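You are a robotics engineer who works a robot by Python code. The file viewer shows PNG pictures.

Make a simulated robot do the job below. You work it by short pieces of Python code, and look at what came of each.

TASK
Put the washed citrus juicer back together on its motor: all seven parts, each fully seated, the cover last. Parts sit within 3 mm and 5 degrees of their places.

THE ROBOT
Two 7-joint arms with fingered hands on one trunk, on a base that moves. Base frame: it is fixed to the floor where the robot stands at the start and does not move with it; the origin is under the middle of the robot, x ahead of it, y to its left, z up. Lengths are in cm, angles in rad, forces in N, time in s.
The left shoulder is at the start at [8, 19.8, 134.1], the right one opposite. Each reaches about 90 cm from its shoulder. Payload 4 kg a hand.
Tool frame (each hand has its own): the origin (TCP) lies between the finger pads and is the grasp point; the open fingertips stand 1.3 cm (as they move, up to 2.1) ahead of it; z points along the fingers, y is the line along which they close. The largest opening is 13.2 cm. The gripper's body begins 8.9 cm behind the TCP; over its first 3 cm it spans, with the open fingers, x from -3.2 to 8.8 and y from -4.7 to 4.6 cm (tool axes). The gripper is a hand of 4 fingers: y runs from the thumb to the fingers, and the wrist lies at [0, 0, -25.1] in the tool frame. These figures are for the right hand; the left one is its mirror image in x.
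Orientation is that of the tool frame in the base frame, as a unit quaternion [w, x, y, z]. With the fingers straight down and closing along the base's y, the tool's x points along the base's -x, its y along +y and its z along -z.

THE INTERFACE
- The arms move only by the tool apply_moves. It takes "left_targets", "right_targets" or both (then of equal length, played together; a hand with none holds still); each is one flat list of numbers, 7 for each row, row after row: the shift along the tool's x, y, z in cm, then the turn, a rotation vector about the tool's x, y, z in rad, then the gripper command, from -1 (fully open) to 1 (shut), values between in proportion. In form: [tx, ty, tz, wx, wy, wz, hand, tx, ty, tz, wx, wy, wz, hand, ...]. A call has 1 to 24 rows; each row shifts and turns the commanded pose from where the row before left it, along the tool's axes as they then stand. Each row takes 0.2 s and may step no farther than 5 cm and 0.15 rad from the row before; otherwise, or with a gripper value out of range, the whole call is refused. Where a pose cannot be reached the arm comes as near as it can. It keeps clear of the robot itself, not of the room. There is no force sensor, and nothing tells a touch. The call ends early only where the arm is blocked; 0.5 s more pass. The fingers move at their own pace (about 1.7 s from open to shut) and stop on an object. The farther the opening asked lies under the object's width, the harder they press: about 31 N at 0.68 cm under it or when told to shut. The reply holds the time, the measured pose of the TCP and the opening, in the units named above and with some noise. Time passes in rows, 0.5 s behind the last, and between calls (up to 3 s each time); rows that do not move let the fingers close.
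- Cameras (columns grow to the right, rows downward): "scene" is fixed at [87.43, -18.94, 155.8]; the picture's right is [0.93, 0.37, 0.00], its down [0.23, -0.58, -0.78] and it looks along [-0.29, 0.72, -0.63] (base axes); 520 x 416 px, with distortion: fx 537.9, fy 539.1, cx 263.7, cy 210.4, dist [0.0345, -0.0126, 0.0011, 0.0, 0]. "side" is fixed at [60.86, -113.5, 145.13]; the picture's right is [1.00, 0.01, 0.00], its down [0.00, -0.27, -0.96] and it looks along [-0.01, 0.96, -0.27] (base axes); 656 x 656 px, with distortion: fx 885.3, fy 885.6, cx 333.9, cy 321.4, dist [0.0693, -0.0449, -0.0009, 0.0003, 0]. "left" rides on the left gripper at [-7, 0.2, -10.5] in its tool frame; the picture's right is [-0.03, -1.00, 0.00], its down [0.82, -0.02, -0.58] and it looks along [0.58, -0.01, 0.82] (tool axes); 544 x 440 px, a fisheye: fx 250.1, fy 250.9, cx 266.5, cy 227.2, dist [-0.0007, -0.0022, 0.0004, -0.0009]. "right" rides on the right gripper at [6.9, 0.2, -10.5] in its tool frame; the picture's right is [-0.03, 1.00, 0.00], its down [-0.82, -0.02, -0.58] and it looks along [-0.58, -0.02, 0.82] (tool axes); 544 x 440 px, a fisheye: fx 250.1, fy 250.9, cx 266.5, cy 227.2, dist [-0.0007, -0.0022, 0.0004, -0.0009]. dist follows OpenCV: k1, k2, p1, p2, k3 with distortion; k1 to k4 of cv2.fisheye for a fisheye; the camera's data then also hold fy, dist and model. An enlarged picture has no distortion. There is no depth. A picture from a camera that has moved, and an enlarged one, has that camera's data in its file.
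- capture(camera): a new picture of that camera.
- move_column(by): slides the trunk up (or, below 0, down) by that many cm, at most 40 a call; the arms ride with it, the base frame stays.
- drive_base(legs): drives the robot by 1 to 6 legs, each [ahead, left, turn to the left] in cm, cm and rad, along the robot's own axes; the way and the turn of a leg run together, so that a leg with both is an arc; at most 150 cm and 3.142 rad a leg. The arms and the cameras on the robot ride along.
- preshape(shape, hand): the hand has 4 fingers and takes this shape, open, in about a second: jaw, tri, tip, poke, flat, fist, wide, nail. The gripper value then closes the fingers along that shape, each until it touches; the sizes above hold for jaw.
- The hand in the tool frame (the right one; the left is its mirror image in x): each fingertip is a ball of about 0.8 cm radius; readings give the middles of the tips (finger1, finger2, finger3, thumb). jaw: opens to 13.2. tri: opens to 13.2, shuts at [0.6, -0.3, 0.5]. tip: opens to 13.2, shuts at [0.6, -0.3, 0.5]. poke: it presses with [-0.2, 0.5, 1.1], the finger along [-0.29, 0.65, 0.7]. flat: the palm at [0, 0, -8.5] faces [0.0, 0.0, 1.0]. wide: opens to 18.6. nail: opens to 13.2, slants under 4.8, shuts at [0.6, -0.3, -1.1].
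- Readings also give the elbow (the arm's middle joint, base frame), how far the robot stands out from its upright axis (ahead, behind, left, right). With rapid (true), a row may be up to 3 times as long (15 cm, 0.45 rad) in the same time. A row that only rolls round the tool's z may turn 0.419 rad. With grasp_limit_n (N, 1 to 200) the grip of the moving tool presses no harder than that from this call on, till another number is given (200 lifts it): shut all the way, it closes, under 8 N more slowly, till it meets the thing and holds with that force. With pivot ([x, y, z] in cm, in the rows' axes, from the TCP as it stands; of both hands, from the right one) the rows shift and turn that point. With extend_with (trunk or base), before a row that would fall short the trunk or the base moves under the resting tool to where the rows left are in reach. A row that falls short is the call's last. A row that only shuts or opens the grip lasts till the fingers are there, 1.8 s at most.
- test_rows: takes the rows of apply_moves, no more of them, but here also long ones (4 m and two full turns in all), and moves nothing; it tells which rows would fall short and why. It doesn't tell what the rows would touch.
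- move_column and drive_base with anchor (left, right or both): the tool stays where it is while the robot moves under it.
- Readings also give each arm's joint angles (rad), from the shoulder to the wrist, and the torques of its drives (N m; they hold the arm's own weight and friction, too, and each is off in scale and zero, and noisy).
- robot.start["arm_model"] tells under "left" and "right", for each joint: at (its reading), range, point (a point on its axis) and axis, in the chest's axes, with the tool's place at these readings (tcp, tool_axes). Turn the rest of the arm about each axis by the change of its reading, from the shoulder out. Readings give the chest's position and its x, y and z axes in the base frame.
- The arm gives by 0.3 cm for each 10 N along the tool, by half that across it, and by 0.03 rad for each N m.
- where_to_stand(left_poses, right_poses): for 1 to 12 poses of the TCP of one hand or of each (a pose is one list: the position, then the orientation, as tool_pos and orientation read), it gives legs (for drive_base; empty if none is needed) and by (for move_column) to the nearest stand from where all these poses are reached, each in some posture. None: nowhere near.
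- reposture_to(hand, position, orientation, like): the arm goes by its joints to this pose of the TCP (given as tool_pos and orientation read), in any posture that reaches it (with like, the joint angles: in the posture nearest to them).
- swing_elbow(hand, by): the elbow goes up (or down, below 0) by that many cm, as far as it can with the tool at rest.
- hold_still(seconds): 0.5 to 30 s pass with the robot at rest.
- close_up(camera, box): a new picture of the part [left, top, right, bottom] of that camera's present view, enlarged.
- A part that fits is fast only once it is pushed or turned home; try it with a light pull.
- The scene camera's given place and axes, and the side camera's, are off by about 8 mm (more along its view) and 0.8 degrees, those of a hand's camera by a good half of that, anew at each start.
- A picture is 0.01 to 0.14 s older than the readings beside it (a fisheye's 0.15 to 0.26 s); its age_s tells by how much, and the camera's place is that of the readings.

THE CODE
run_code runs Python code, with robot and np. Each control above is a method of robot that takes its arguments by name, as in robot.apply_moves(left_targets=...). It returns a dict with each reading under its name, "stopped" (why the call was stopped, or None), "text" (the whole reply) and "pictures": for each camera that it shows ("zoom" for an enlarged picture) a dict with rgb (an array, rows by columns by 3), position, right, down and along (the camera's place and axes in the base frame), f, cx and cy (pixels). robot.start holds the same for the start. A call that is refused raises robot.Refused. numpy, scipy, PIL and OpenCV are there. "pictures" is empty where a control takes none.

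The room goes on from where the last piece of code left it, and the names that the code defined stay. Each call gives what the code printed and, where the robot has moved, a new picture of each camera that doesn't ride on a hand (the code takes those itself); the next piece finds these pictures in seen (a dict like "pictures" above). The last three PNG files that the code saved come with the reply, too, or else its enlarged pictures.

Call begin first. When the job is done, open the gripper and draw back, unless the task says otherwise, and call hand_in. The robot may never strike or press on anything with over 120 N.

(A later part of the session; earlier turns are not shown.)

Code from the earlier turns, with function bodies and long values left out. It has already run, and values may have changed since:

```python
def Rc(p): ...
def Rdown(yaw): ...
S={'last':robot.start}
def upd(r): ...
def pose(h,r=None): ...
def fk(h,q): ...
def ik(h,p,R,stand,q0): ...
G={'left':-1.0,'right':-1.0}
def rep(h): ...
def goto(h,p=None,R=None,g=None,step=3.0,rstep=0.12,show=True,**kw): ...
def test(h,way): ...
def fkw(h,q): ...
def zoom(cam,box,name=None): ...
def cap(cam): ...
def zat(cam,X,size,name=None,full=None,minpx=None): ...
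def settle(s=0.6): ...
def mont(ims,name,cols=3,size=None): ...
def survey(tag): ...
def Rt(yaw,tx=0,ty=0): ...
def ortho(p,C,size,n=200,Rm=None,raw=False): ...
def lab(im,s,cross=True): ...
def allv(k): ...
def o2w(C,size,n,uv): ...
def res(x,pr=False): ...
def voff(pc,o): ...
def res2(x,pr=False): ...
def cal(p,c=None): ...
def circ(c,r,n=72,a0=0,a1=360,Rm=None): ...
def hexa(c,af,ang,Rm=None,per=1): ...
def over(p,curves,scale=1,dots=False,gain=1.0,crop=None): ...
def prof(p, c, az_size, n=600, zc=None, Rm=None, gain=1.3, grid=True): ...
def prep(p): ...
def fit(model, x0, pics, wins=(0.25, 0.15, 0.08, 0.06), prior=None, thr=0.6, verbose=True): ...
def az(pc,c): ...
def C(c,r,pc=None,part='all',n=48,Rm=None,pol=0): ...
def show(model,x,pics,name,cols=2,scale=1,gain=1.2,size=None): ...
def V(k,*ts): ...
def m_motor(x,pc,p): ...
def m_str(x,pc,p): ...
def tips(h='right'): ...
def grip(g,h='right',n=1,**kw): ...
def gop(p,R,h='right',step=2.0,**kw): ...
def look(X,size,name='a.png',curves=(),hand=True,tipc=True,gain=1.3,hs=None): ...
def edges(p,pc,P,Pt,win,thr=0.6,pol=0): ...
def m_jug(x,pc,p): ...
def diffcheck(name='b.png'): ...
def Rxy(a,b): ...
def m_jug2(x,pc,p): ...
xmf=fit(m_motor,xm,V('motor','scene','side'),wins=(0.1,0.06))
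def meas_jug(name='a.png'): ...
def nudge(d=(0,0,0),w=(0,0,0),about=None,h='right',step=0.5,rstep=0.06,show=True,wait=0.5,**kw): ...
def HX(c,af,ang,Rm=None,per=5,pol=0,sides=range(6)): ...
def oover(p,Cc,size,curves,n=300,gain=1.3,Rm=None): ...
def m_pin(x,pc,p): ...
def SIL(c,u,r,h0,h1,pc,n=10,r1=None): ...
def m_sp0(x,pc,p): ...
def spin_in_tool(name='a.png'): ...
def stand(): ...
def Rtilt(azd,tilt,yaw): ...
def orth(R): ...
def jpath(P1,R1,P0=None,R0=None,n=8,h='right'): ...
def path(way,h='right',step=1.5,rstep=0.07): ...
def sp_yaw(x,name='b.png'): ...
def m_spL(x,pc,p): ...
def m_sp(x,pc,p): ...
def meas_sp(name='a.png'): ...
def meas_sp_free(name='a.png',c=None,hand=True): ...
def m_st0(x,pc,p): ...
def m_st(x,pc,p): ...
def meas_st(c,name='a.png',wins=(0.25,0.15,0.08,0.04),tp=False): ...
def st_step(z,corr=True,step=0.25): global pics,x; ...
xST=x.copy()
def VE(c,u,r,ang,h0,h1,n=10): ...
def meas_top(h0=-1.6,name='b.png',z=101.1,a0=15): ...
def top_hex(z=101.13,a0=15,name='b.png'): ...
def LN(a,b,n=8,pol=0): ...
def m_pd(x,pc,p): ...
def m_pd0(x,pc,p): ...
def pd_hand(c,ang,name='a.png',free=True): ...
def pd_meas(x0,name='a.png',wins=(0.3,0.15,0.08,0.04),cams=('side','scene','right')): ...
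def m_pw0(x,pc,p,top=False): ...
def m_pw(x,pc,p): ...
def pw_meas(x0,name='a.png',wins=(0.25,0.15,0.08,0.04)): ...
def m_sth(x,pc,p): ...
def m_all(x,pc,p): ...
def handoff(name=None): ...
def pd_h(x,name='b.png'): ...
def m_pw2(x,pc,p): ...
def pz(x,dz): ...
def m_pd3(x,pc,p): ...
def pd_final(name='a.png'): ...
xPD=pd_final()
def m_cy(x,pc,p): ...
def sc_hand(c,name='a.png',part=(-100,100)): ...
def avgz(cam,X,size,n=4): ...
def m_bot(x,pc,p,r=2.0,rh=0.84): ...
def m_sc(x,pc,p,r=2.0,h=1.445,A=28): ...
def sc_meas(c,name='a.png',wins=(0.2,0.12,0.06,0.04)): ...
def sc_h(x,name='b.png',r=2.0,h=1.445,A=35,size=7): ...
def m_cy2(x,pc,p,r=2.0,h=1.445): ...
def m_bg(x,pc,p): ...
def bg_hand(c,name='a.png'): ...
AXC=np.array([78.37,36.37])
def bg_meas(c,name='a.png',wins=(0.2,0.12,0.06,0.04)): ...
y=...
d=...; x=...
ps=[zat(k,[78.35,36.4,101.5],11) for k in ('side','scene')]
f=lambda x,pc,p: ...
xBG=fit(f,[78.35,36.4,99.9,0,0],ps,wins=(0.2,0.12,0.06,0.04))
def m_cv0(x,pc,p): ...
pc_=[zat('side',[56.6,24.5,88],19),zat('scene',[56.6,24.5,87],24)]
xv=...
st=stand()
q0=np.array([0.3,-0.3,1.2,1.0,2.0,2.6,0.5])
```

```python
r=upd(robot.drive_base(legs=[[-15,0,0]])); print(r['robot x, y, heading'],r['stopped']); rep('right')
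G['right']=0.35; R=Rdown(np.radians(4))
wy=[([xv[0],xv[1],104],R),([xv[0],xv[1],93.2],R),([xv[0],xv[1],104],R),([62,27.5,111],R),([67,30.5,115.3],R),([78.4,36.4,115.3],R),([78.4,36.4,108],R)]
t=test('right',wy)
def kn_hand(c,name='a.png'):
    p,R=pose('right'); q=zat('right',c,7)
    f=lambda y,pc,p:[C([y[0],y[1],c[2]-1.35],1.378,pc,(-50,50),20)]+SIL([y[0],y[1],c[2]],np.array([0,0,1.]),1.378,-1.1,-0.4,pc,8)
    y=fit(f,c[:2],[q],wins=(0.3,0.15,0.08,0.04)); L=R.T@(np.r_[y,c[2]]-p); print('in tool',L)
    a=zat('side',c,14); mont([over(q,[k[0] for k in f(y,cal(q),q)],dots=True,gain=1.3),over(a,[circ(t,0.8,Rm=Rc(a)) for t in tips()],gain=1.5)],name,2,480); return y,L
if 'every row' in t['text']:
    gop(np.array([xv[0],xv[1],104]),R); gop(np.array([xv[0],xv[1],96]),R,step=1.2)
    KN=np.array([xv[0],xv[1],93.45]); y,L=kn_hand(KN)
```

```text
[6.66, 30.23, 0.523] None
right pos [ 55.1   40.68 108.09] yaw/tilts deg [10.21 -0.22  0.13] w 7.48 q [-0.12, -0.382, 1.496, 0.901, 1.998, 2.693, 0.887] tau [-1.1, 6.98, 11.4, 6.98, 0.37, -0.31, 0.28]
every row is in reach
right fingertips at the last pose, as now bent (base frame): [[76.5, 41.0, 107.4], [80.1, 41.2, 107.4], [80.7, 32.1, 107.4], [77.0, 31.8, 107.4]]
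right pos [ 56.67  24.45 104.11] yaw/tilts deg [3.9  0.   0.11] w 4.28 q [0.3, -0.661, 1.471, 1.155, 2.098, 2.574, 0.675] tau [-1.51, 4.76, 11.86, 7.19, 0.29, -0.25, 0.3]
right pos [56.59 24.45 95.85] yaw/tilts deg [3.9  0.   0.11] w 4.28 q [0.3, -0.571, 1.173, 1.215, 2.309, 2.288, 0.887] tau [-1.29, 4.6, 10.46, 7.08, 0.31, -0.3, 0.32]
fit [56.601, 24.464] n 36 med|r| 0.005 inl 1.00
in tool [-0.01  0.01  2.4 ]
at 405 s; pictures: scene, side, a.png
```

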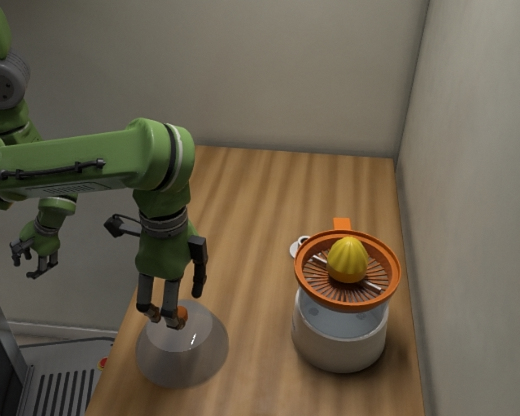

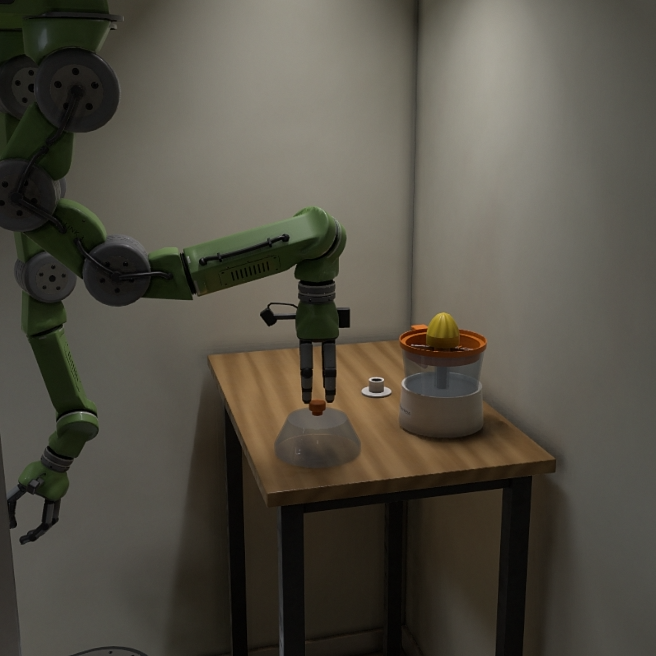

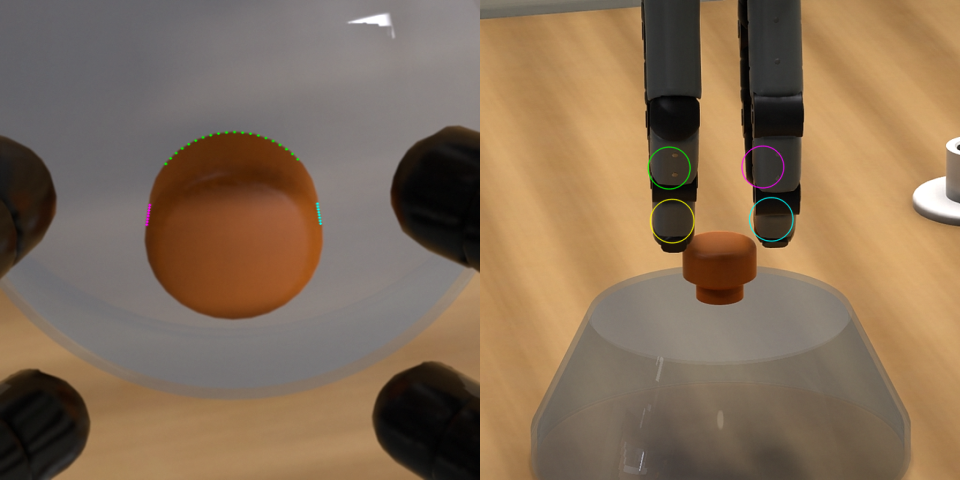

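```python
nudge([0,0,-2.7],step=0.6); y,L=kn_hand(KN)
CVD=list(xv[5:12])
def m_cv(x,pc,p): return m_cv0(list(x[:5])+CVD,pc,p)[:5]
def cv_meas(x0,name='a.png',wins=(0.3,0.15,0.08,0.04)):
    p,R=pose('right'); c=np.array(x0[:3]); pics=[zat('side',c+[0,0,3],19),zat('scene',c+[0,0,2],23)]
    x=fit(m_cv,x0,pics,wins=wins); show(m_cv,x,pics,name,2,gain=1.4,size=600); print('in tool',R.T@(x[:3]-p),'tilt',np.degrees(x[3:5])); return x,pics
if np.linalg.norm(L[:2])<0.25:
    grip(1.0,grasp_limit_n=10); settle(1.0); print(S['last']['right_gripper_width'],S['last']['right_fingertips'])
    nudge([0,0,1.5],step=0.4)
    x,pics=cv_meas([xv[0],xv[1],86.3,0,0],'b.png')
```

```text
right pos [56.63 24.54 93.36] yaw/tilts deg [ 4.24 -0.01 -0.34] w 4.28 q [0.297, -0.538, 1.089, 1.213, 2.358, 2.201, 0.939] tau [-0.88, 4.3, 10.76, 7.69, 0.36, -0.25, 0.46]
fit [56.574, 24.569] n 36 med|r| 0.005 inl 1.00
in tool [ 0.05  0.03 -0.09]
w 0.0 tips [[1.69, 0.68, 0.5], [-1.83, 0.6, 0.49], [-1.84, -0.61, 0.44], [1.86, -0.42, 0.49]]
0.0 [[1.69, 0.68, 0.5], [-1.83, 0.6, 0.49], [-1.84, -0.61, 0.44], [1.86, -0.42, 0.49]]
right pos [56.59 24.42 94.85] yaw/tilts deg [ 4.24 -0.01 -0.34] w 0.0 q [0.298, -0.553, 1.133, 1.216, 2.325, 2.255, 0.904] tau [-1.3, 4.56, 11.43, 7.37, 0.36, -0.26, 0.22]
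fit [56.71, 24.454, 86.291, -0.001, -0.013] n 221 med|r| 0.008 inl 0.90
in tool [-0.12  0.08  8.56] tilt [-0.06 -0.74]
at 412 s; pictures: scene, side, a.png, b.png
```

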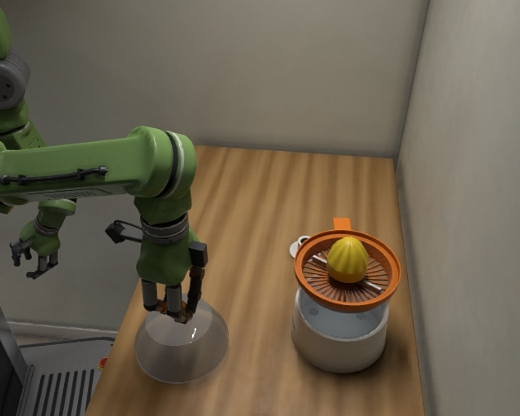

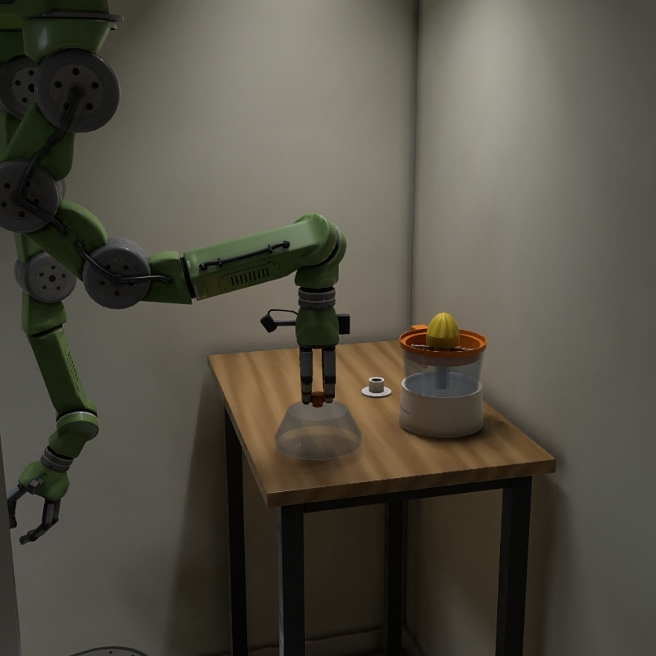

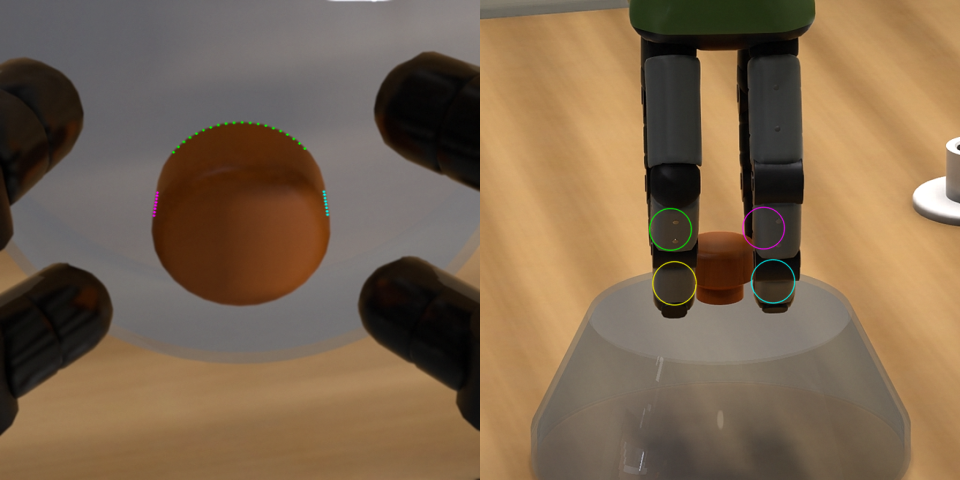

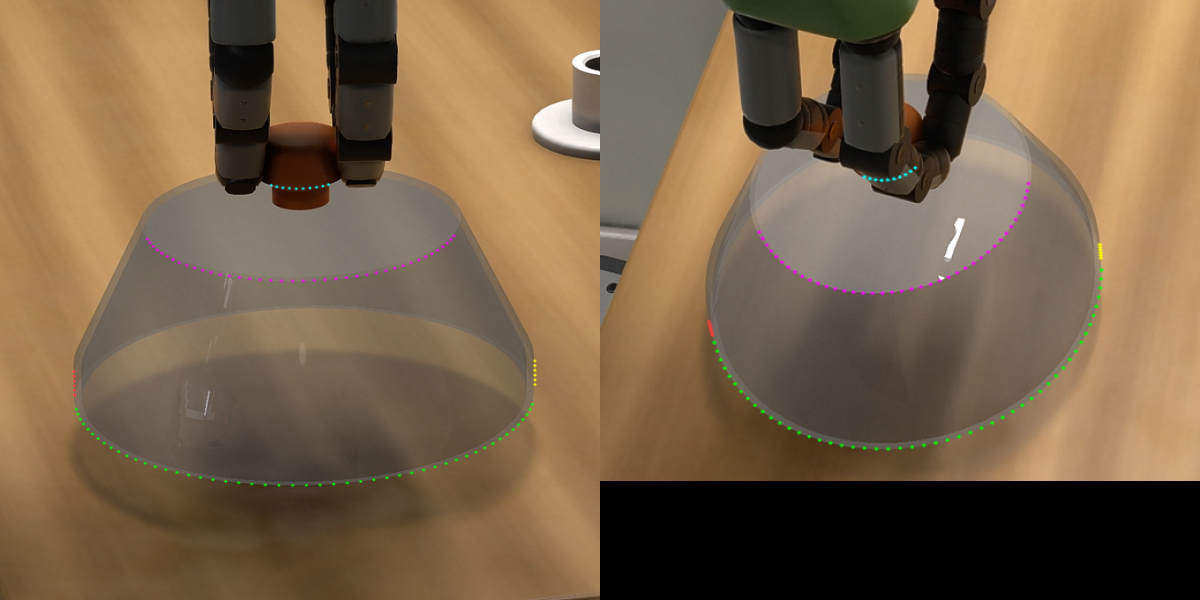

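```python
settle(3); x,pics=cv_meas(x)
p,R0=pose('right'); CVO=R0.T@(x[:3]-p)
if CVO[2]<8.75:
    R=Rdown(np.radians(4))
    path([([xv[0],xv[1],104],R),([62,27.5,111],R)],step=1.2)
    p,R0=pose('right'); x,pics=cv_meas(list(p+R0@CVO)+[0,0])
    if x[2]>102.1:
        path([([67,30.5,115.6],R),([78.27,36.45,115.6],R)],step=1.2)
        p,R0=pose('right'); x,pics=cv_meas(list(p+R0@CVO)+[0,0]); print('err',x[:2]-xST[:2])
```

```text
fit [56.703, 24.463, 86.279, -0.002, -0.013] n 223 med|r| 0.008 inl 0.90
in tool [-0.12  0.08  8.56] tilt [-0.09 -0.73]
right pos [ 61.96  27.53 111.21] yaw/tilts deg [4.13 0.24 0.22] w 0.0 q [0.257, -0.377, 1.649, 0.759, 1.939, 2.765, 0.555] tau [-1.25, 6.11, 12.7, 6.73, 0.43, -0.39, 0.34]
fit [62.021, 27.596, 102.645, 0.005, -0.01] n 222 med|r| 0.007 inl 0.93
in tool [-0.1   0.03  8.56] tilt [ 0.26 -0.56]
right pos [ 78.42  36.44 115.49] yaw/tilts deg [ 3.67 -0.35 -0.22] w 0.0 q [0.18, 0.723, 0.801, 0.41, 2.155, 2.494, 0.862] tau [-1.66, 12.79, 13.45, 7.21, 0.3, -0.08, 0.33]
fit [78.629, 36.353, 106.95, -0.002, -0.019] n 222 med|r| 0.014 inl 0.82
in tool [-0.15 -0.06  8.54] tilt [-0.12 -1.09]
err [ 0.26 -0.03]
at 424 s; pictures: scene, side, a.png
```

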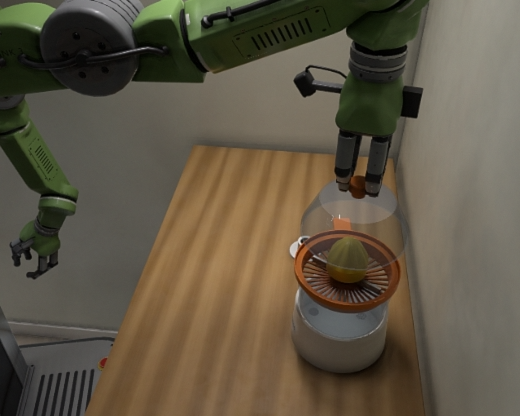

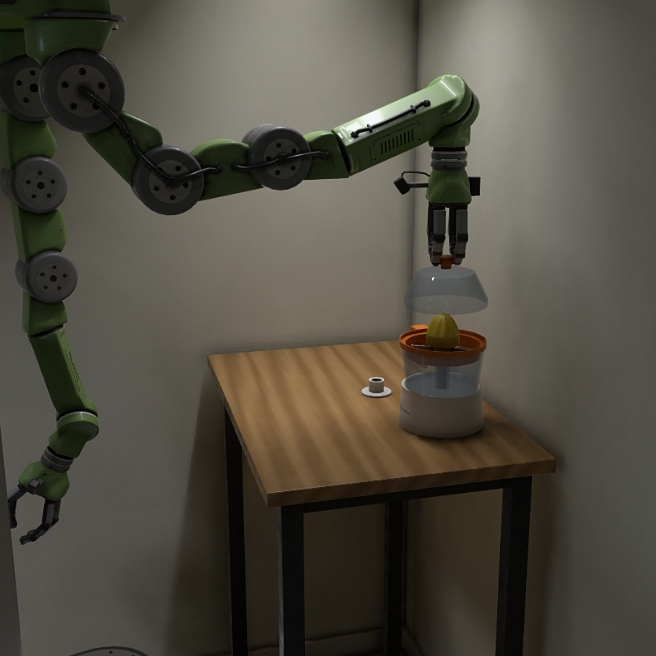

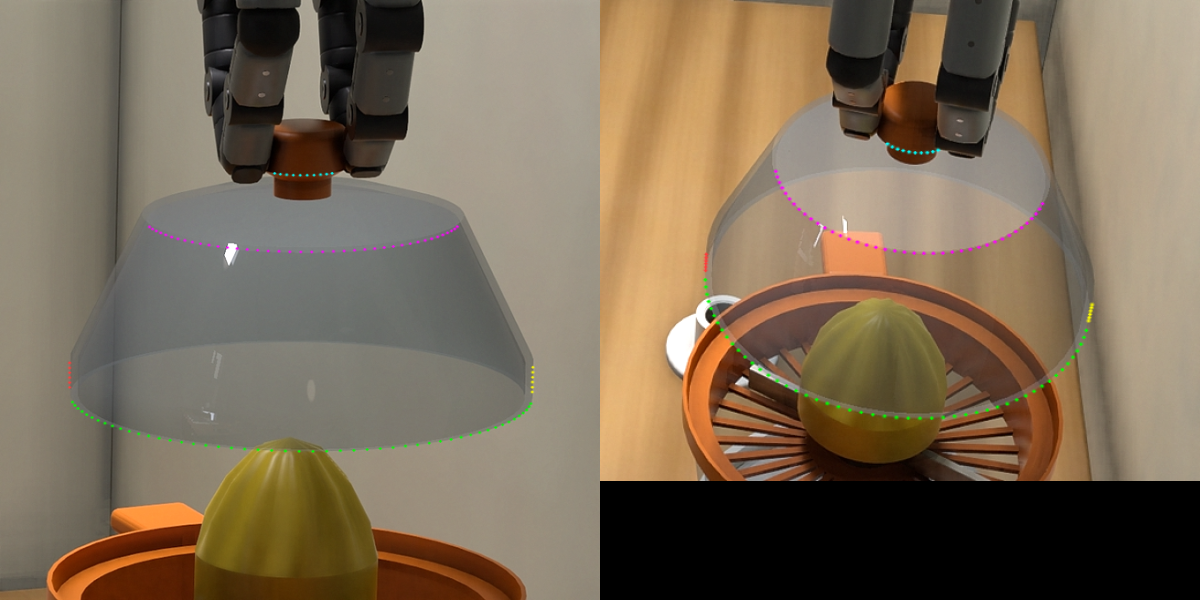

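```python
AXV=xST[:2].copy()
def cv_step(z,k=0.8,kr=0.0,step=0.4,wins=(0.2,0.12,0.08,0.04)):
    global x,pics
    d=np.r_[(AXV-x[:2])*k,z-x[2]]; w=[-x[3]*kr,-x[4]*kr,0]
    nudge(d,w,about=x[:3],step=step); x,pics=cv_meas(list(x[:3]+d)+[x[3]+w[0],x[4]+w[1]],wins=wins); print('   err',x[:2]-AXV,'z',round(x[2],2))
cv_step(102.5,1.0,0.9,0.6); cv_step(101.1,0.8,0.5)
```

```text
right pos [ 78.06  36.24 111.04] yaw/tilts deg [ 3.67  0.92 -0.03] w 0.0 q [0.183, 0.693, 0.698, 0.48, 2.227, 2.412, 0.923] tau [-1.19, 13.98, 13.41, 7.25, 0.37, -0.25, 0.27]
fit [78.341, 36.42, 102.447, 0.005, -0.01] n 207 med|r| 0.022 inl 0.60
in tool [-0.43  0.16  8.59] tilt [ 0.31 -0.57]
   err [-0.03  0.04] z 102.45
right pos [ 78.21  36.25 109.71] yaw/tilts deg [ 3.67  0.92 -0.03] w 0.0 q [0.182, 0.693, 0.656, 0.501, 2.253, 2.374, 0.951] tau [-1.79, 13.42, 13.17, 7.43, 0.53, -0.12, 0.34]
fit [78.219, 36.418, 101.12, -0.002, 0.004] n 220 med|r| 0.012 inl 0.89
in tool [-0.16  0.16  8.59] tilt [-0.13  0.22]
   err [-0.15  0.04] z 101.12
at 429 s; pictures: scene, side, a.png
```

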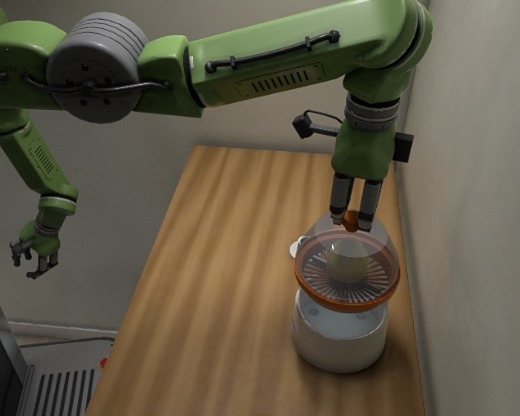

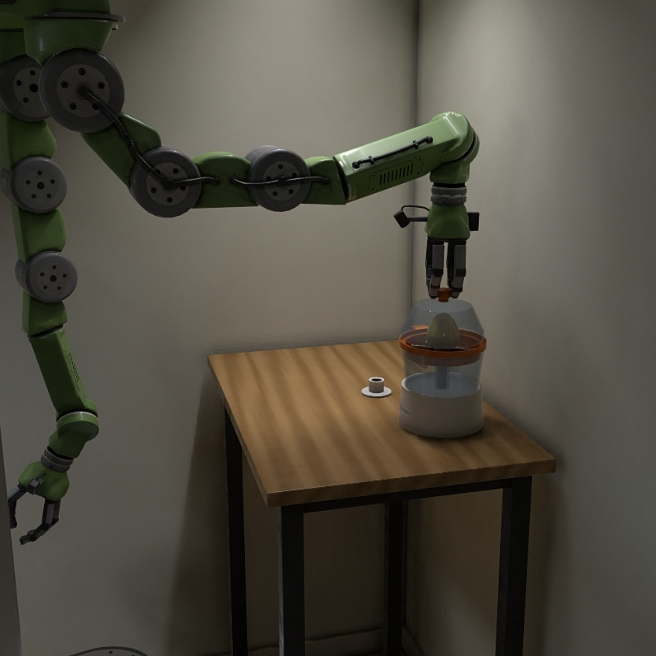

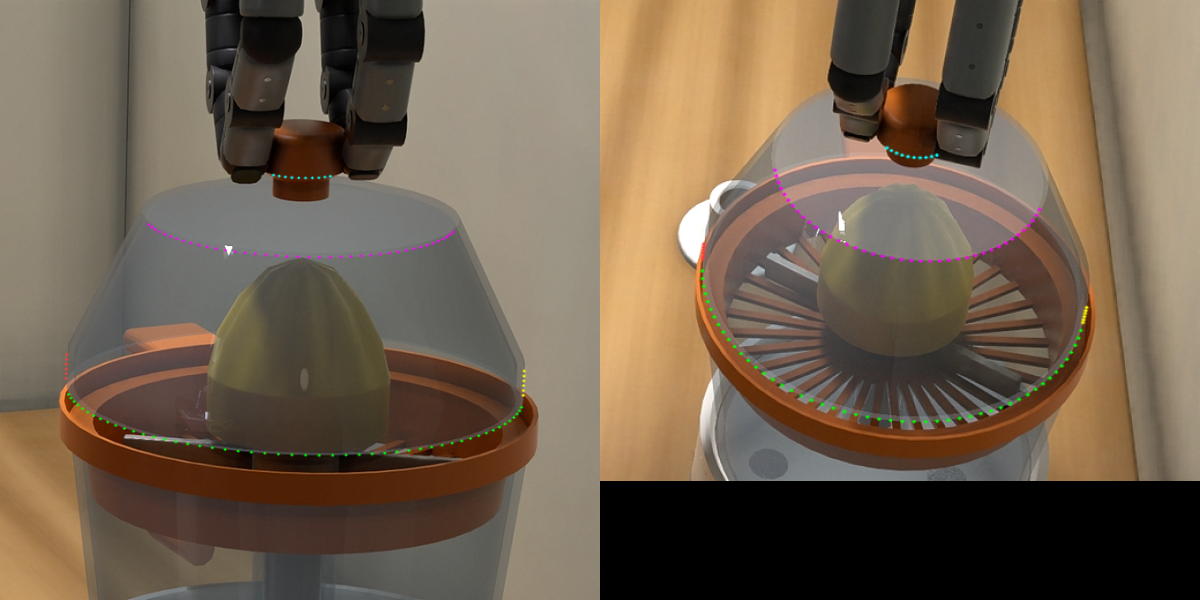

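```python
cv_step(100.9,0.9,0,0.15)
if np.linalg.norm(x[:2]-AXV)<0.1:
    cv_step(100.4,0.5,0,0.12,wins=(0.12,0.08,0.04))
    if x[2]<100.55 and np.linalg.norm(x[3:5])<0.02:
        cv_step(100.05,0.3,0,0.12,wins=(0.12,0.08,0.04))
        nudge([0,0,-0.22],step=0.08); x,pics=cv_meas(list(x[:3]-[0,0,0.1])+[0,0],wins=(0.12,0.08,0.04))
```

```text
right pos [ 78.34  36.38 109.38] yaw/tilts deg [ 3.67  1.03 -0.15] w 0.0 q [0.182, 0.702, 0.641, 0.501, 2.262, 2.363, 0.958] tau [-1.43, 13.91, 13.39, 7.4, 0.44, -0.29, 0.37]
fit [78.349, 36.429, 100.872, -0.003, 0.005] n 220 med|r| 0.009 inl 0.85
in tool [-0.17  0.06  8.51] tilt [-0.16  0.3 ]
   err [-0.02  0.05] z 100.87
right pos [ 78.53  36.46 109.09] yaw/tilts deg [ 3.67  1.03 -0.03] w 0.0 q [0.183, 0.707, 0.623, 0.506, 2.272, 2.346, 0.969] tau [-1.74, 14.24, 13.53, 7.14, 0.36, -0.31, 0.32]
fit [78.461, 36.397, 100.437, -0.003, 0.004] n 222 med|r| 0.017 inl 0.75
in tool [-0.08 -0.06  8.65] tilt [-0.16  0.22]
   err [0.09 0.02] z 100.44
right pos [ 78.33  36.37 108.56] yaw/tilts deg [ 3.67  1.03 -0.15] w 0.0 q [0.183, 0.698, 0.618, 0.515, 2.279, 2.339, 0.974] tau [-1.07, 14.02, 13.8, 7.62, 0.39, -0.31, 0.33]
fit [78.382, 36.511, 100.025, 0.009, 0.004] n 189 med|r| 0.016 inl 0.64
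in tool [-0.21  0.15  8.53] tilt [0.51 0.22]
   err [0.01 0.13] z 100.03
right pos [ 78.39  36.22 108.51] yaw/tilts deg [ 3.67  0.91 -0.14] w 0.0 q [0.183, 0.7, 0.614, 0.515, 2.281, 2.335, 0.976] tau [-1.22, 12.88, 12.12, 6.34, 0.38, -0.53, 0.37]
fit [78.415, 36.45, 99.96, 0.008, -0.002] n 185 med|r| 0.017 inl 0.66
in tool [-0.18  0.24  8.55] tilt [ 0.48 -0.14]
at 435 s; pictures: scene, side, a.png
```

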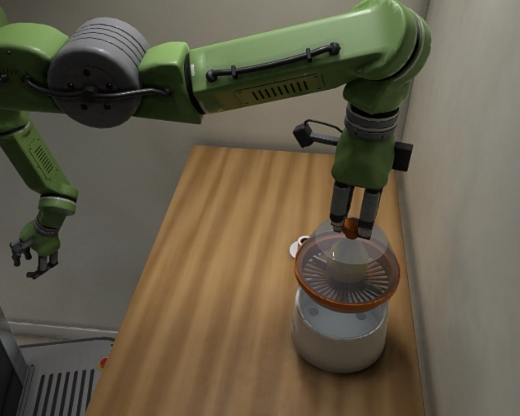

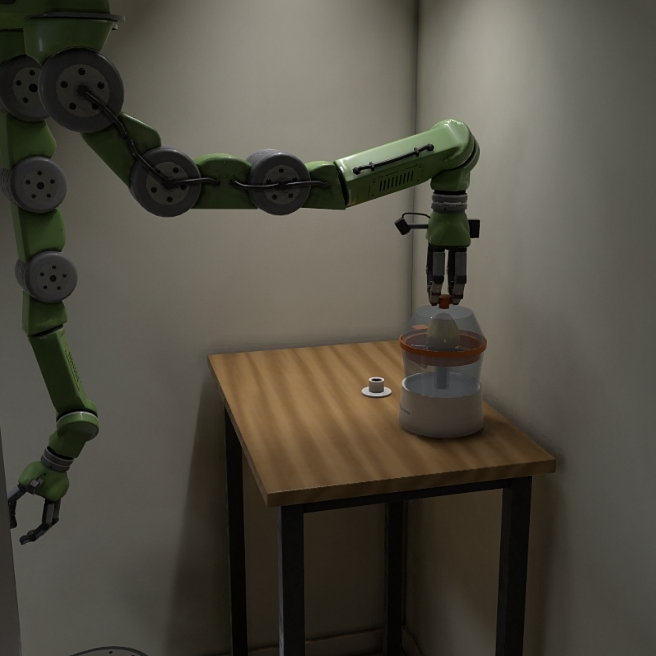

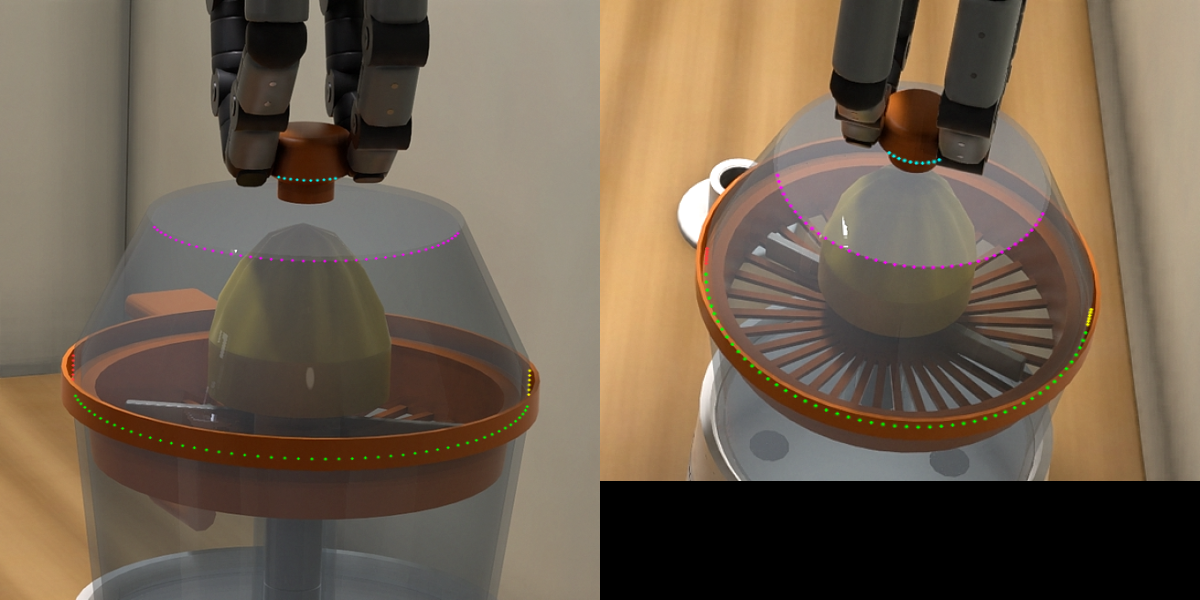

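```python
nudge([0,0,-0.25],step=0.08); x,pics=cv_meas(list(x[:3])+[0,0],wins=(0.12,0.08,0.04))
nudge([0,0,0.35],step=0.12)
grip(0.25); settle(0.5)
nudge([0,0,4.5],step=0.8,show=False)
path([([66,38,113],Rdown(np.radians(10))),([56,42,106],Rdown(np.radians(15)))],step=2); grip(-1.0); settle(1.0)
def m_cvF(x,pc,p):
    c=np.array(x[:3]); Rm=Rxy(x[3],x[4]); u=Rm[:,2]; ro,ht,rt,rk,hk0=CVD[:5]
    return [C(c+u*ht,rt,pc,(-75,75),40,Rm),C(c+u*hk0,rk,pc,(-40,40),10,Rm)]+SIL(c,u,rk,hk0+0.2,hk0+0.9,pc,6)+SIL(c,u,ro,0.85,1.1,pc,4)
c=np.array([78.4,36.4,99.96]); pics=[zat('side',c+[0,0,3],19),zat('scene',c+[0,0,2],23)]
xV=fit(m_cvF,list(c)+[0,0],pics,wins=(0.15,0.08,0.04)); print('cover',xV[:3],np.degrees(xV[3:]))
xS=fit(lambda x,pc,p:[m_st(x,pc,p)[i] for i in (0,3,-1,-2)],xST,pics,wins=(0.1,0.06,0.04)); print('strainer',xS[:3],np.degrees(xS[3:]))
xB=fit(lambda x,pc,p:m_cy2(x,pc,p,2.9,1.775),xBG,pics,wins=(0.12,0.06,0.04),thr=0.3); print('big cone',xB[:3],np.degrees(xB[3:]))
pw=[zat(k,[78.37,36.39,99.5],14) for k in ('side','scene')]
xP=fit(lambda y,pc,p:m_pd(list(xPD[:2])+[y[0],0,0,y[1]],pc,p)[2:],[xPD[2],xPD[5]],pw,wins=(0.15,0.08,0.04),thr=0.3); print('paddle z, angle',xP)
lo=[zat('side',[78.4,36.4,94],19),zat('scene',[78.4,36.4,93],22)]
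xM=fit(lambda x,pc,p:[C(x[:3],7.114,pc,'near')],xmf[:3],lo,wins=(0.15,0.06)); print('motor',xM)
mont([over(q,[],gain=1.3) for q in (zat('side',[78.4,36.4,97],28),zat('scene',[78.4,36.4,97],34))],'a.png',2)
mont([over(q,[],gain=1.4) for q in (lo[0],pw[1])],'b.png',2)
```

```text
right pos [ 78.2   36.34 108.46] yaw/tilts deg [ 3.78  0.8  -0.03] w 0.0 q [0.183, 0.695, 0.614, 0.522, 2.283, 2.334, 0.977] tau [-0.79, 10.78, 9.19, 5.21, 0.38, -0.08, 0.25]
fit [78.371, 36.484, 99.948, 0.008, -0.002] n 183 med|r| 0.016 inl 0.67
in tool [-0.3   0.13  8.51] tilt [ 0.46 -0.13]
right pos [ 78.2   36.33 108.51] yaw/tilts deg [ 3.67  1.03 -0.15] w 0.0 q [0.183, 0.695, 0.618, 0.518, 2.278, 2.339, 0.974] tau [-0.9, 13.09, 12.44, 6.88, 0.24, -0.29, 0.36]
w 5.04 tips [[1.78, 3.2, 0.45], [-1.81, 3.32, 0.61], [-1.82, -3.34, 0.49], [1.84, -3.32, 0.46]]
right pos [ 56.05  42.09 106.02] yaw/tilts deg [15.17 -0.05 -0.34] w 4.96 q [-0.134, -0.33, 1.463, 0.817, 2.115, 2.55, 0.934] tau [-1.53, 6.18, 12.78, 6.73, 0.41, -0.29, 0.28]
w 13.18 tips [[1.78, 7.4, 0.51], [-1.92, 7.41, 0.48], [-1.91, -7.38, 0.47], [1.81, -7.41, 0.61]]
fit [78.374, 36.292, 99.961, 0.005, -0.002] n 139 med|r| 0.010 inl 0.81
cover [78.37 36.29 99.96] [ 0.31 -0.11]
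fit [78.361, 36.278, 100.67, 0.003, -0.001] n 135 med|r| 0.004 inl 0.79
strainer [ 78.36  36.28 100.67] [ 0.14 -0.08]
fit [78.368, 36.358, 99.922, -0.005, -0.001] n 139 med|r| 0.006 inl 0.88
big cone [78.37 36.36 99.92] [-0.3  -0.07]
fit [99.874, 15.593] n 61 med|r| 0.010 inl 1.00
paddle z, angle [99.87 15.59]
fit [78.405, 36.378, 92.33] n 96 med|r| 0.003 inl 0.98
motor [78.4  36.38 92.33]
at 448 s; pictures: scene, side, a.png, b.png
```

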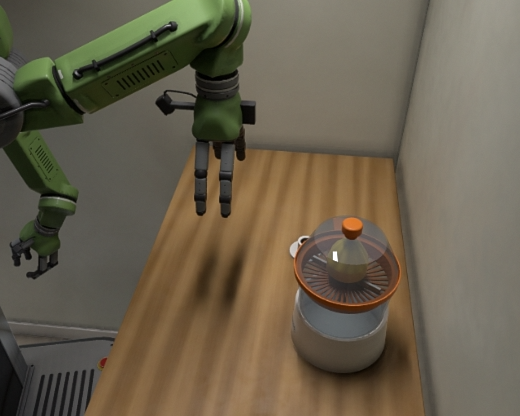

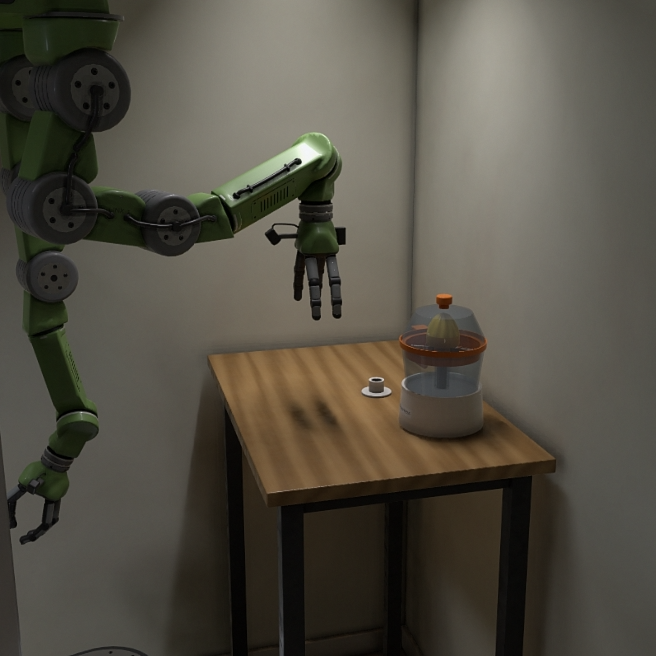

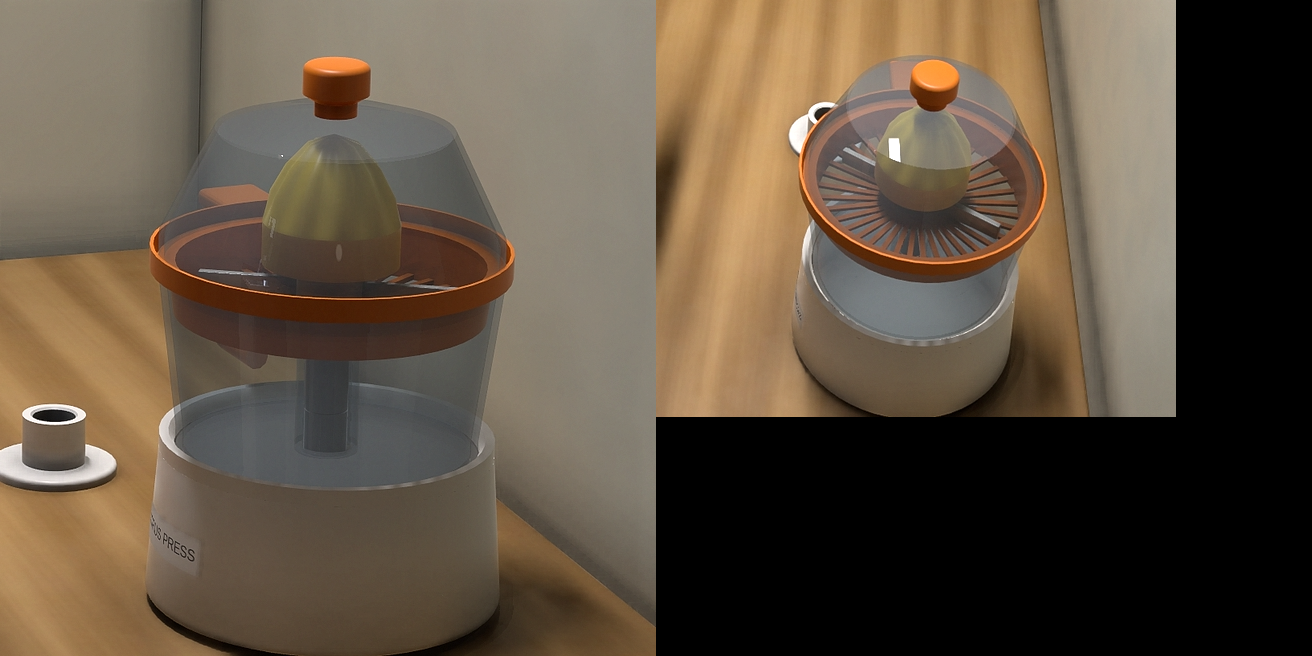

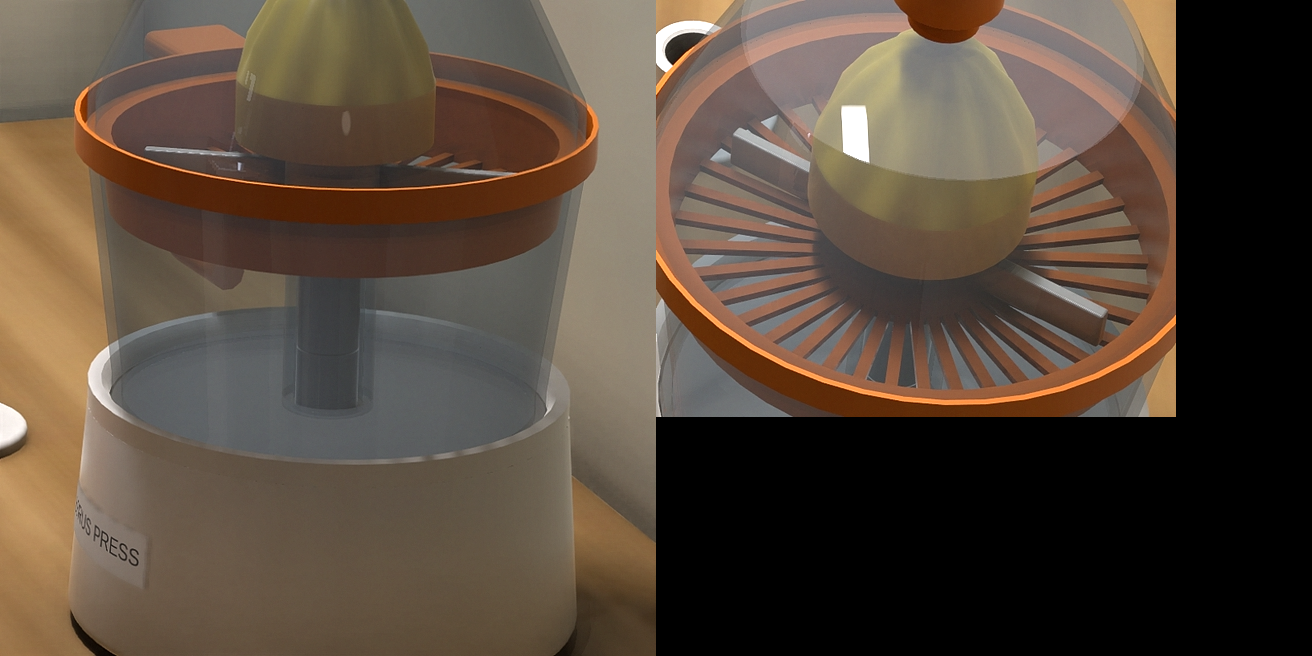

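```python
settle(5)
lo=[zat('side',[78.4,36.4,96],19),zat('scene',[78.4,36.4,95],22)]
def m_jw(x,pc,p):
    c=np.array(x[:3]); u=np.array([0,0,1.]); r=lambda h:6.4+(7.33-6.4)*h/7.95
    return SIL(c,u,r(2.0),2.0,6.0,pc,14,r(6.0)) if p['cam']=='side' else SIL(c,u,r(2.0),2.0,3.5,pc,8,r(3.5))
xJ=fit(lambda y,pc,p:m_jw([y[0],y[1],91.71],pc,p),[78.41,36.37],lo,wins=(0.12,0.06,0.04),prior=[0.2,0.1]); print('jug',xJ)
pics=[zat('side',c+[0,0,3],19),zat('scene',c+[0,0,2],23)]
xV=fit(m_cvF,xV,pics,wins=(0.1,0.06,0.04)); xS=fit(lambda x,pc,p:[m_st(x,pc,p)[i] for i in (0,1,3,-1,-2)],xS,pics,wins=(0.1,0.06,0.04))
q=zat('right',[78.4,36.4,99],22); mont([q],'a.png'); print(S['last']['right_gripper_width'],S['last']['right_tool_pos'])
```

```text
fit [78.419, 36.419] n 46 med|r| 0.017 inl 0.70
jug [78.42 36.42]
fit [78.373, 36.293, 99.963, 0.006, -0.002] n 139 med|r| 0.010 inl 0.79
fit [78.362, 36.283, 100.658, 0.001, -0.001] n 189 med|r| 0.005 inl 0.82
13.18 [56.06, 42.1, 106.03]
at 453 s; pictures: scene, side, a.png
```

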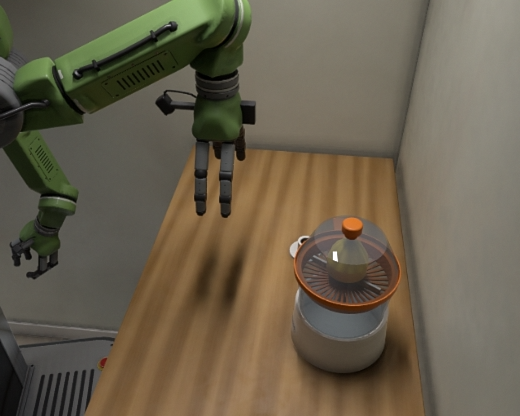

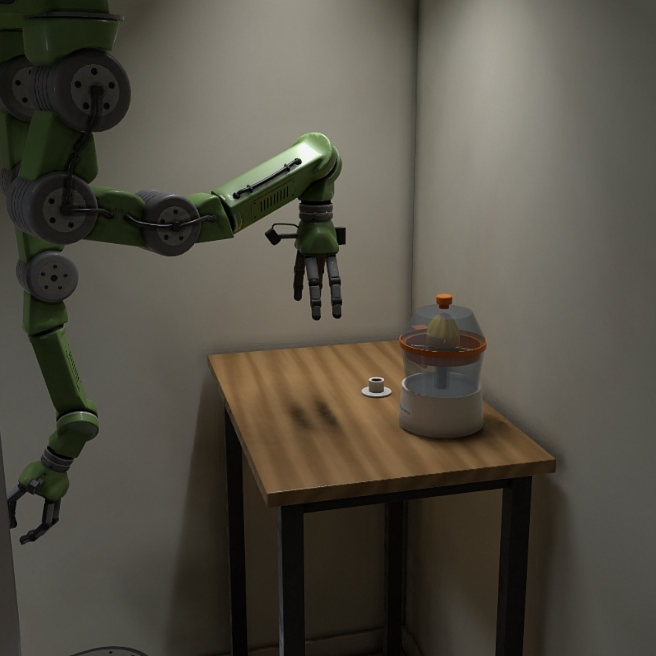

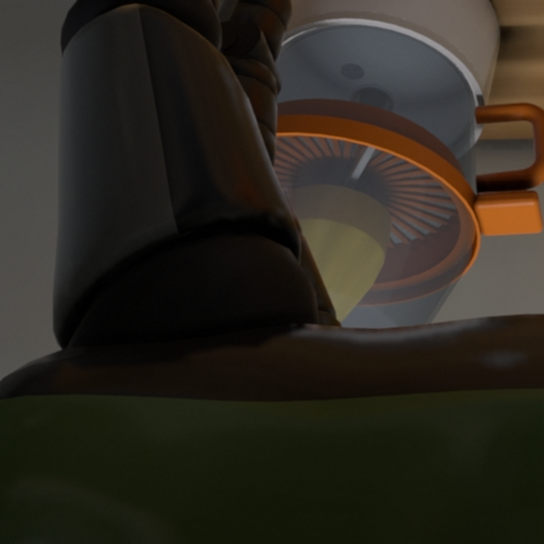

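Request:
hand_in()

```text
Handed in.
```

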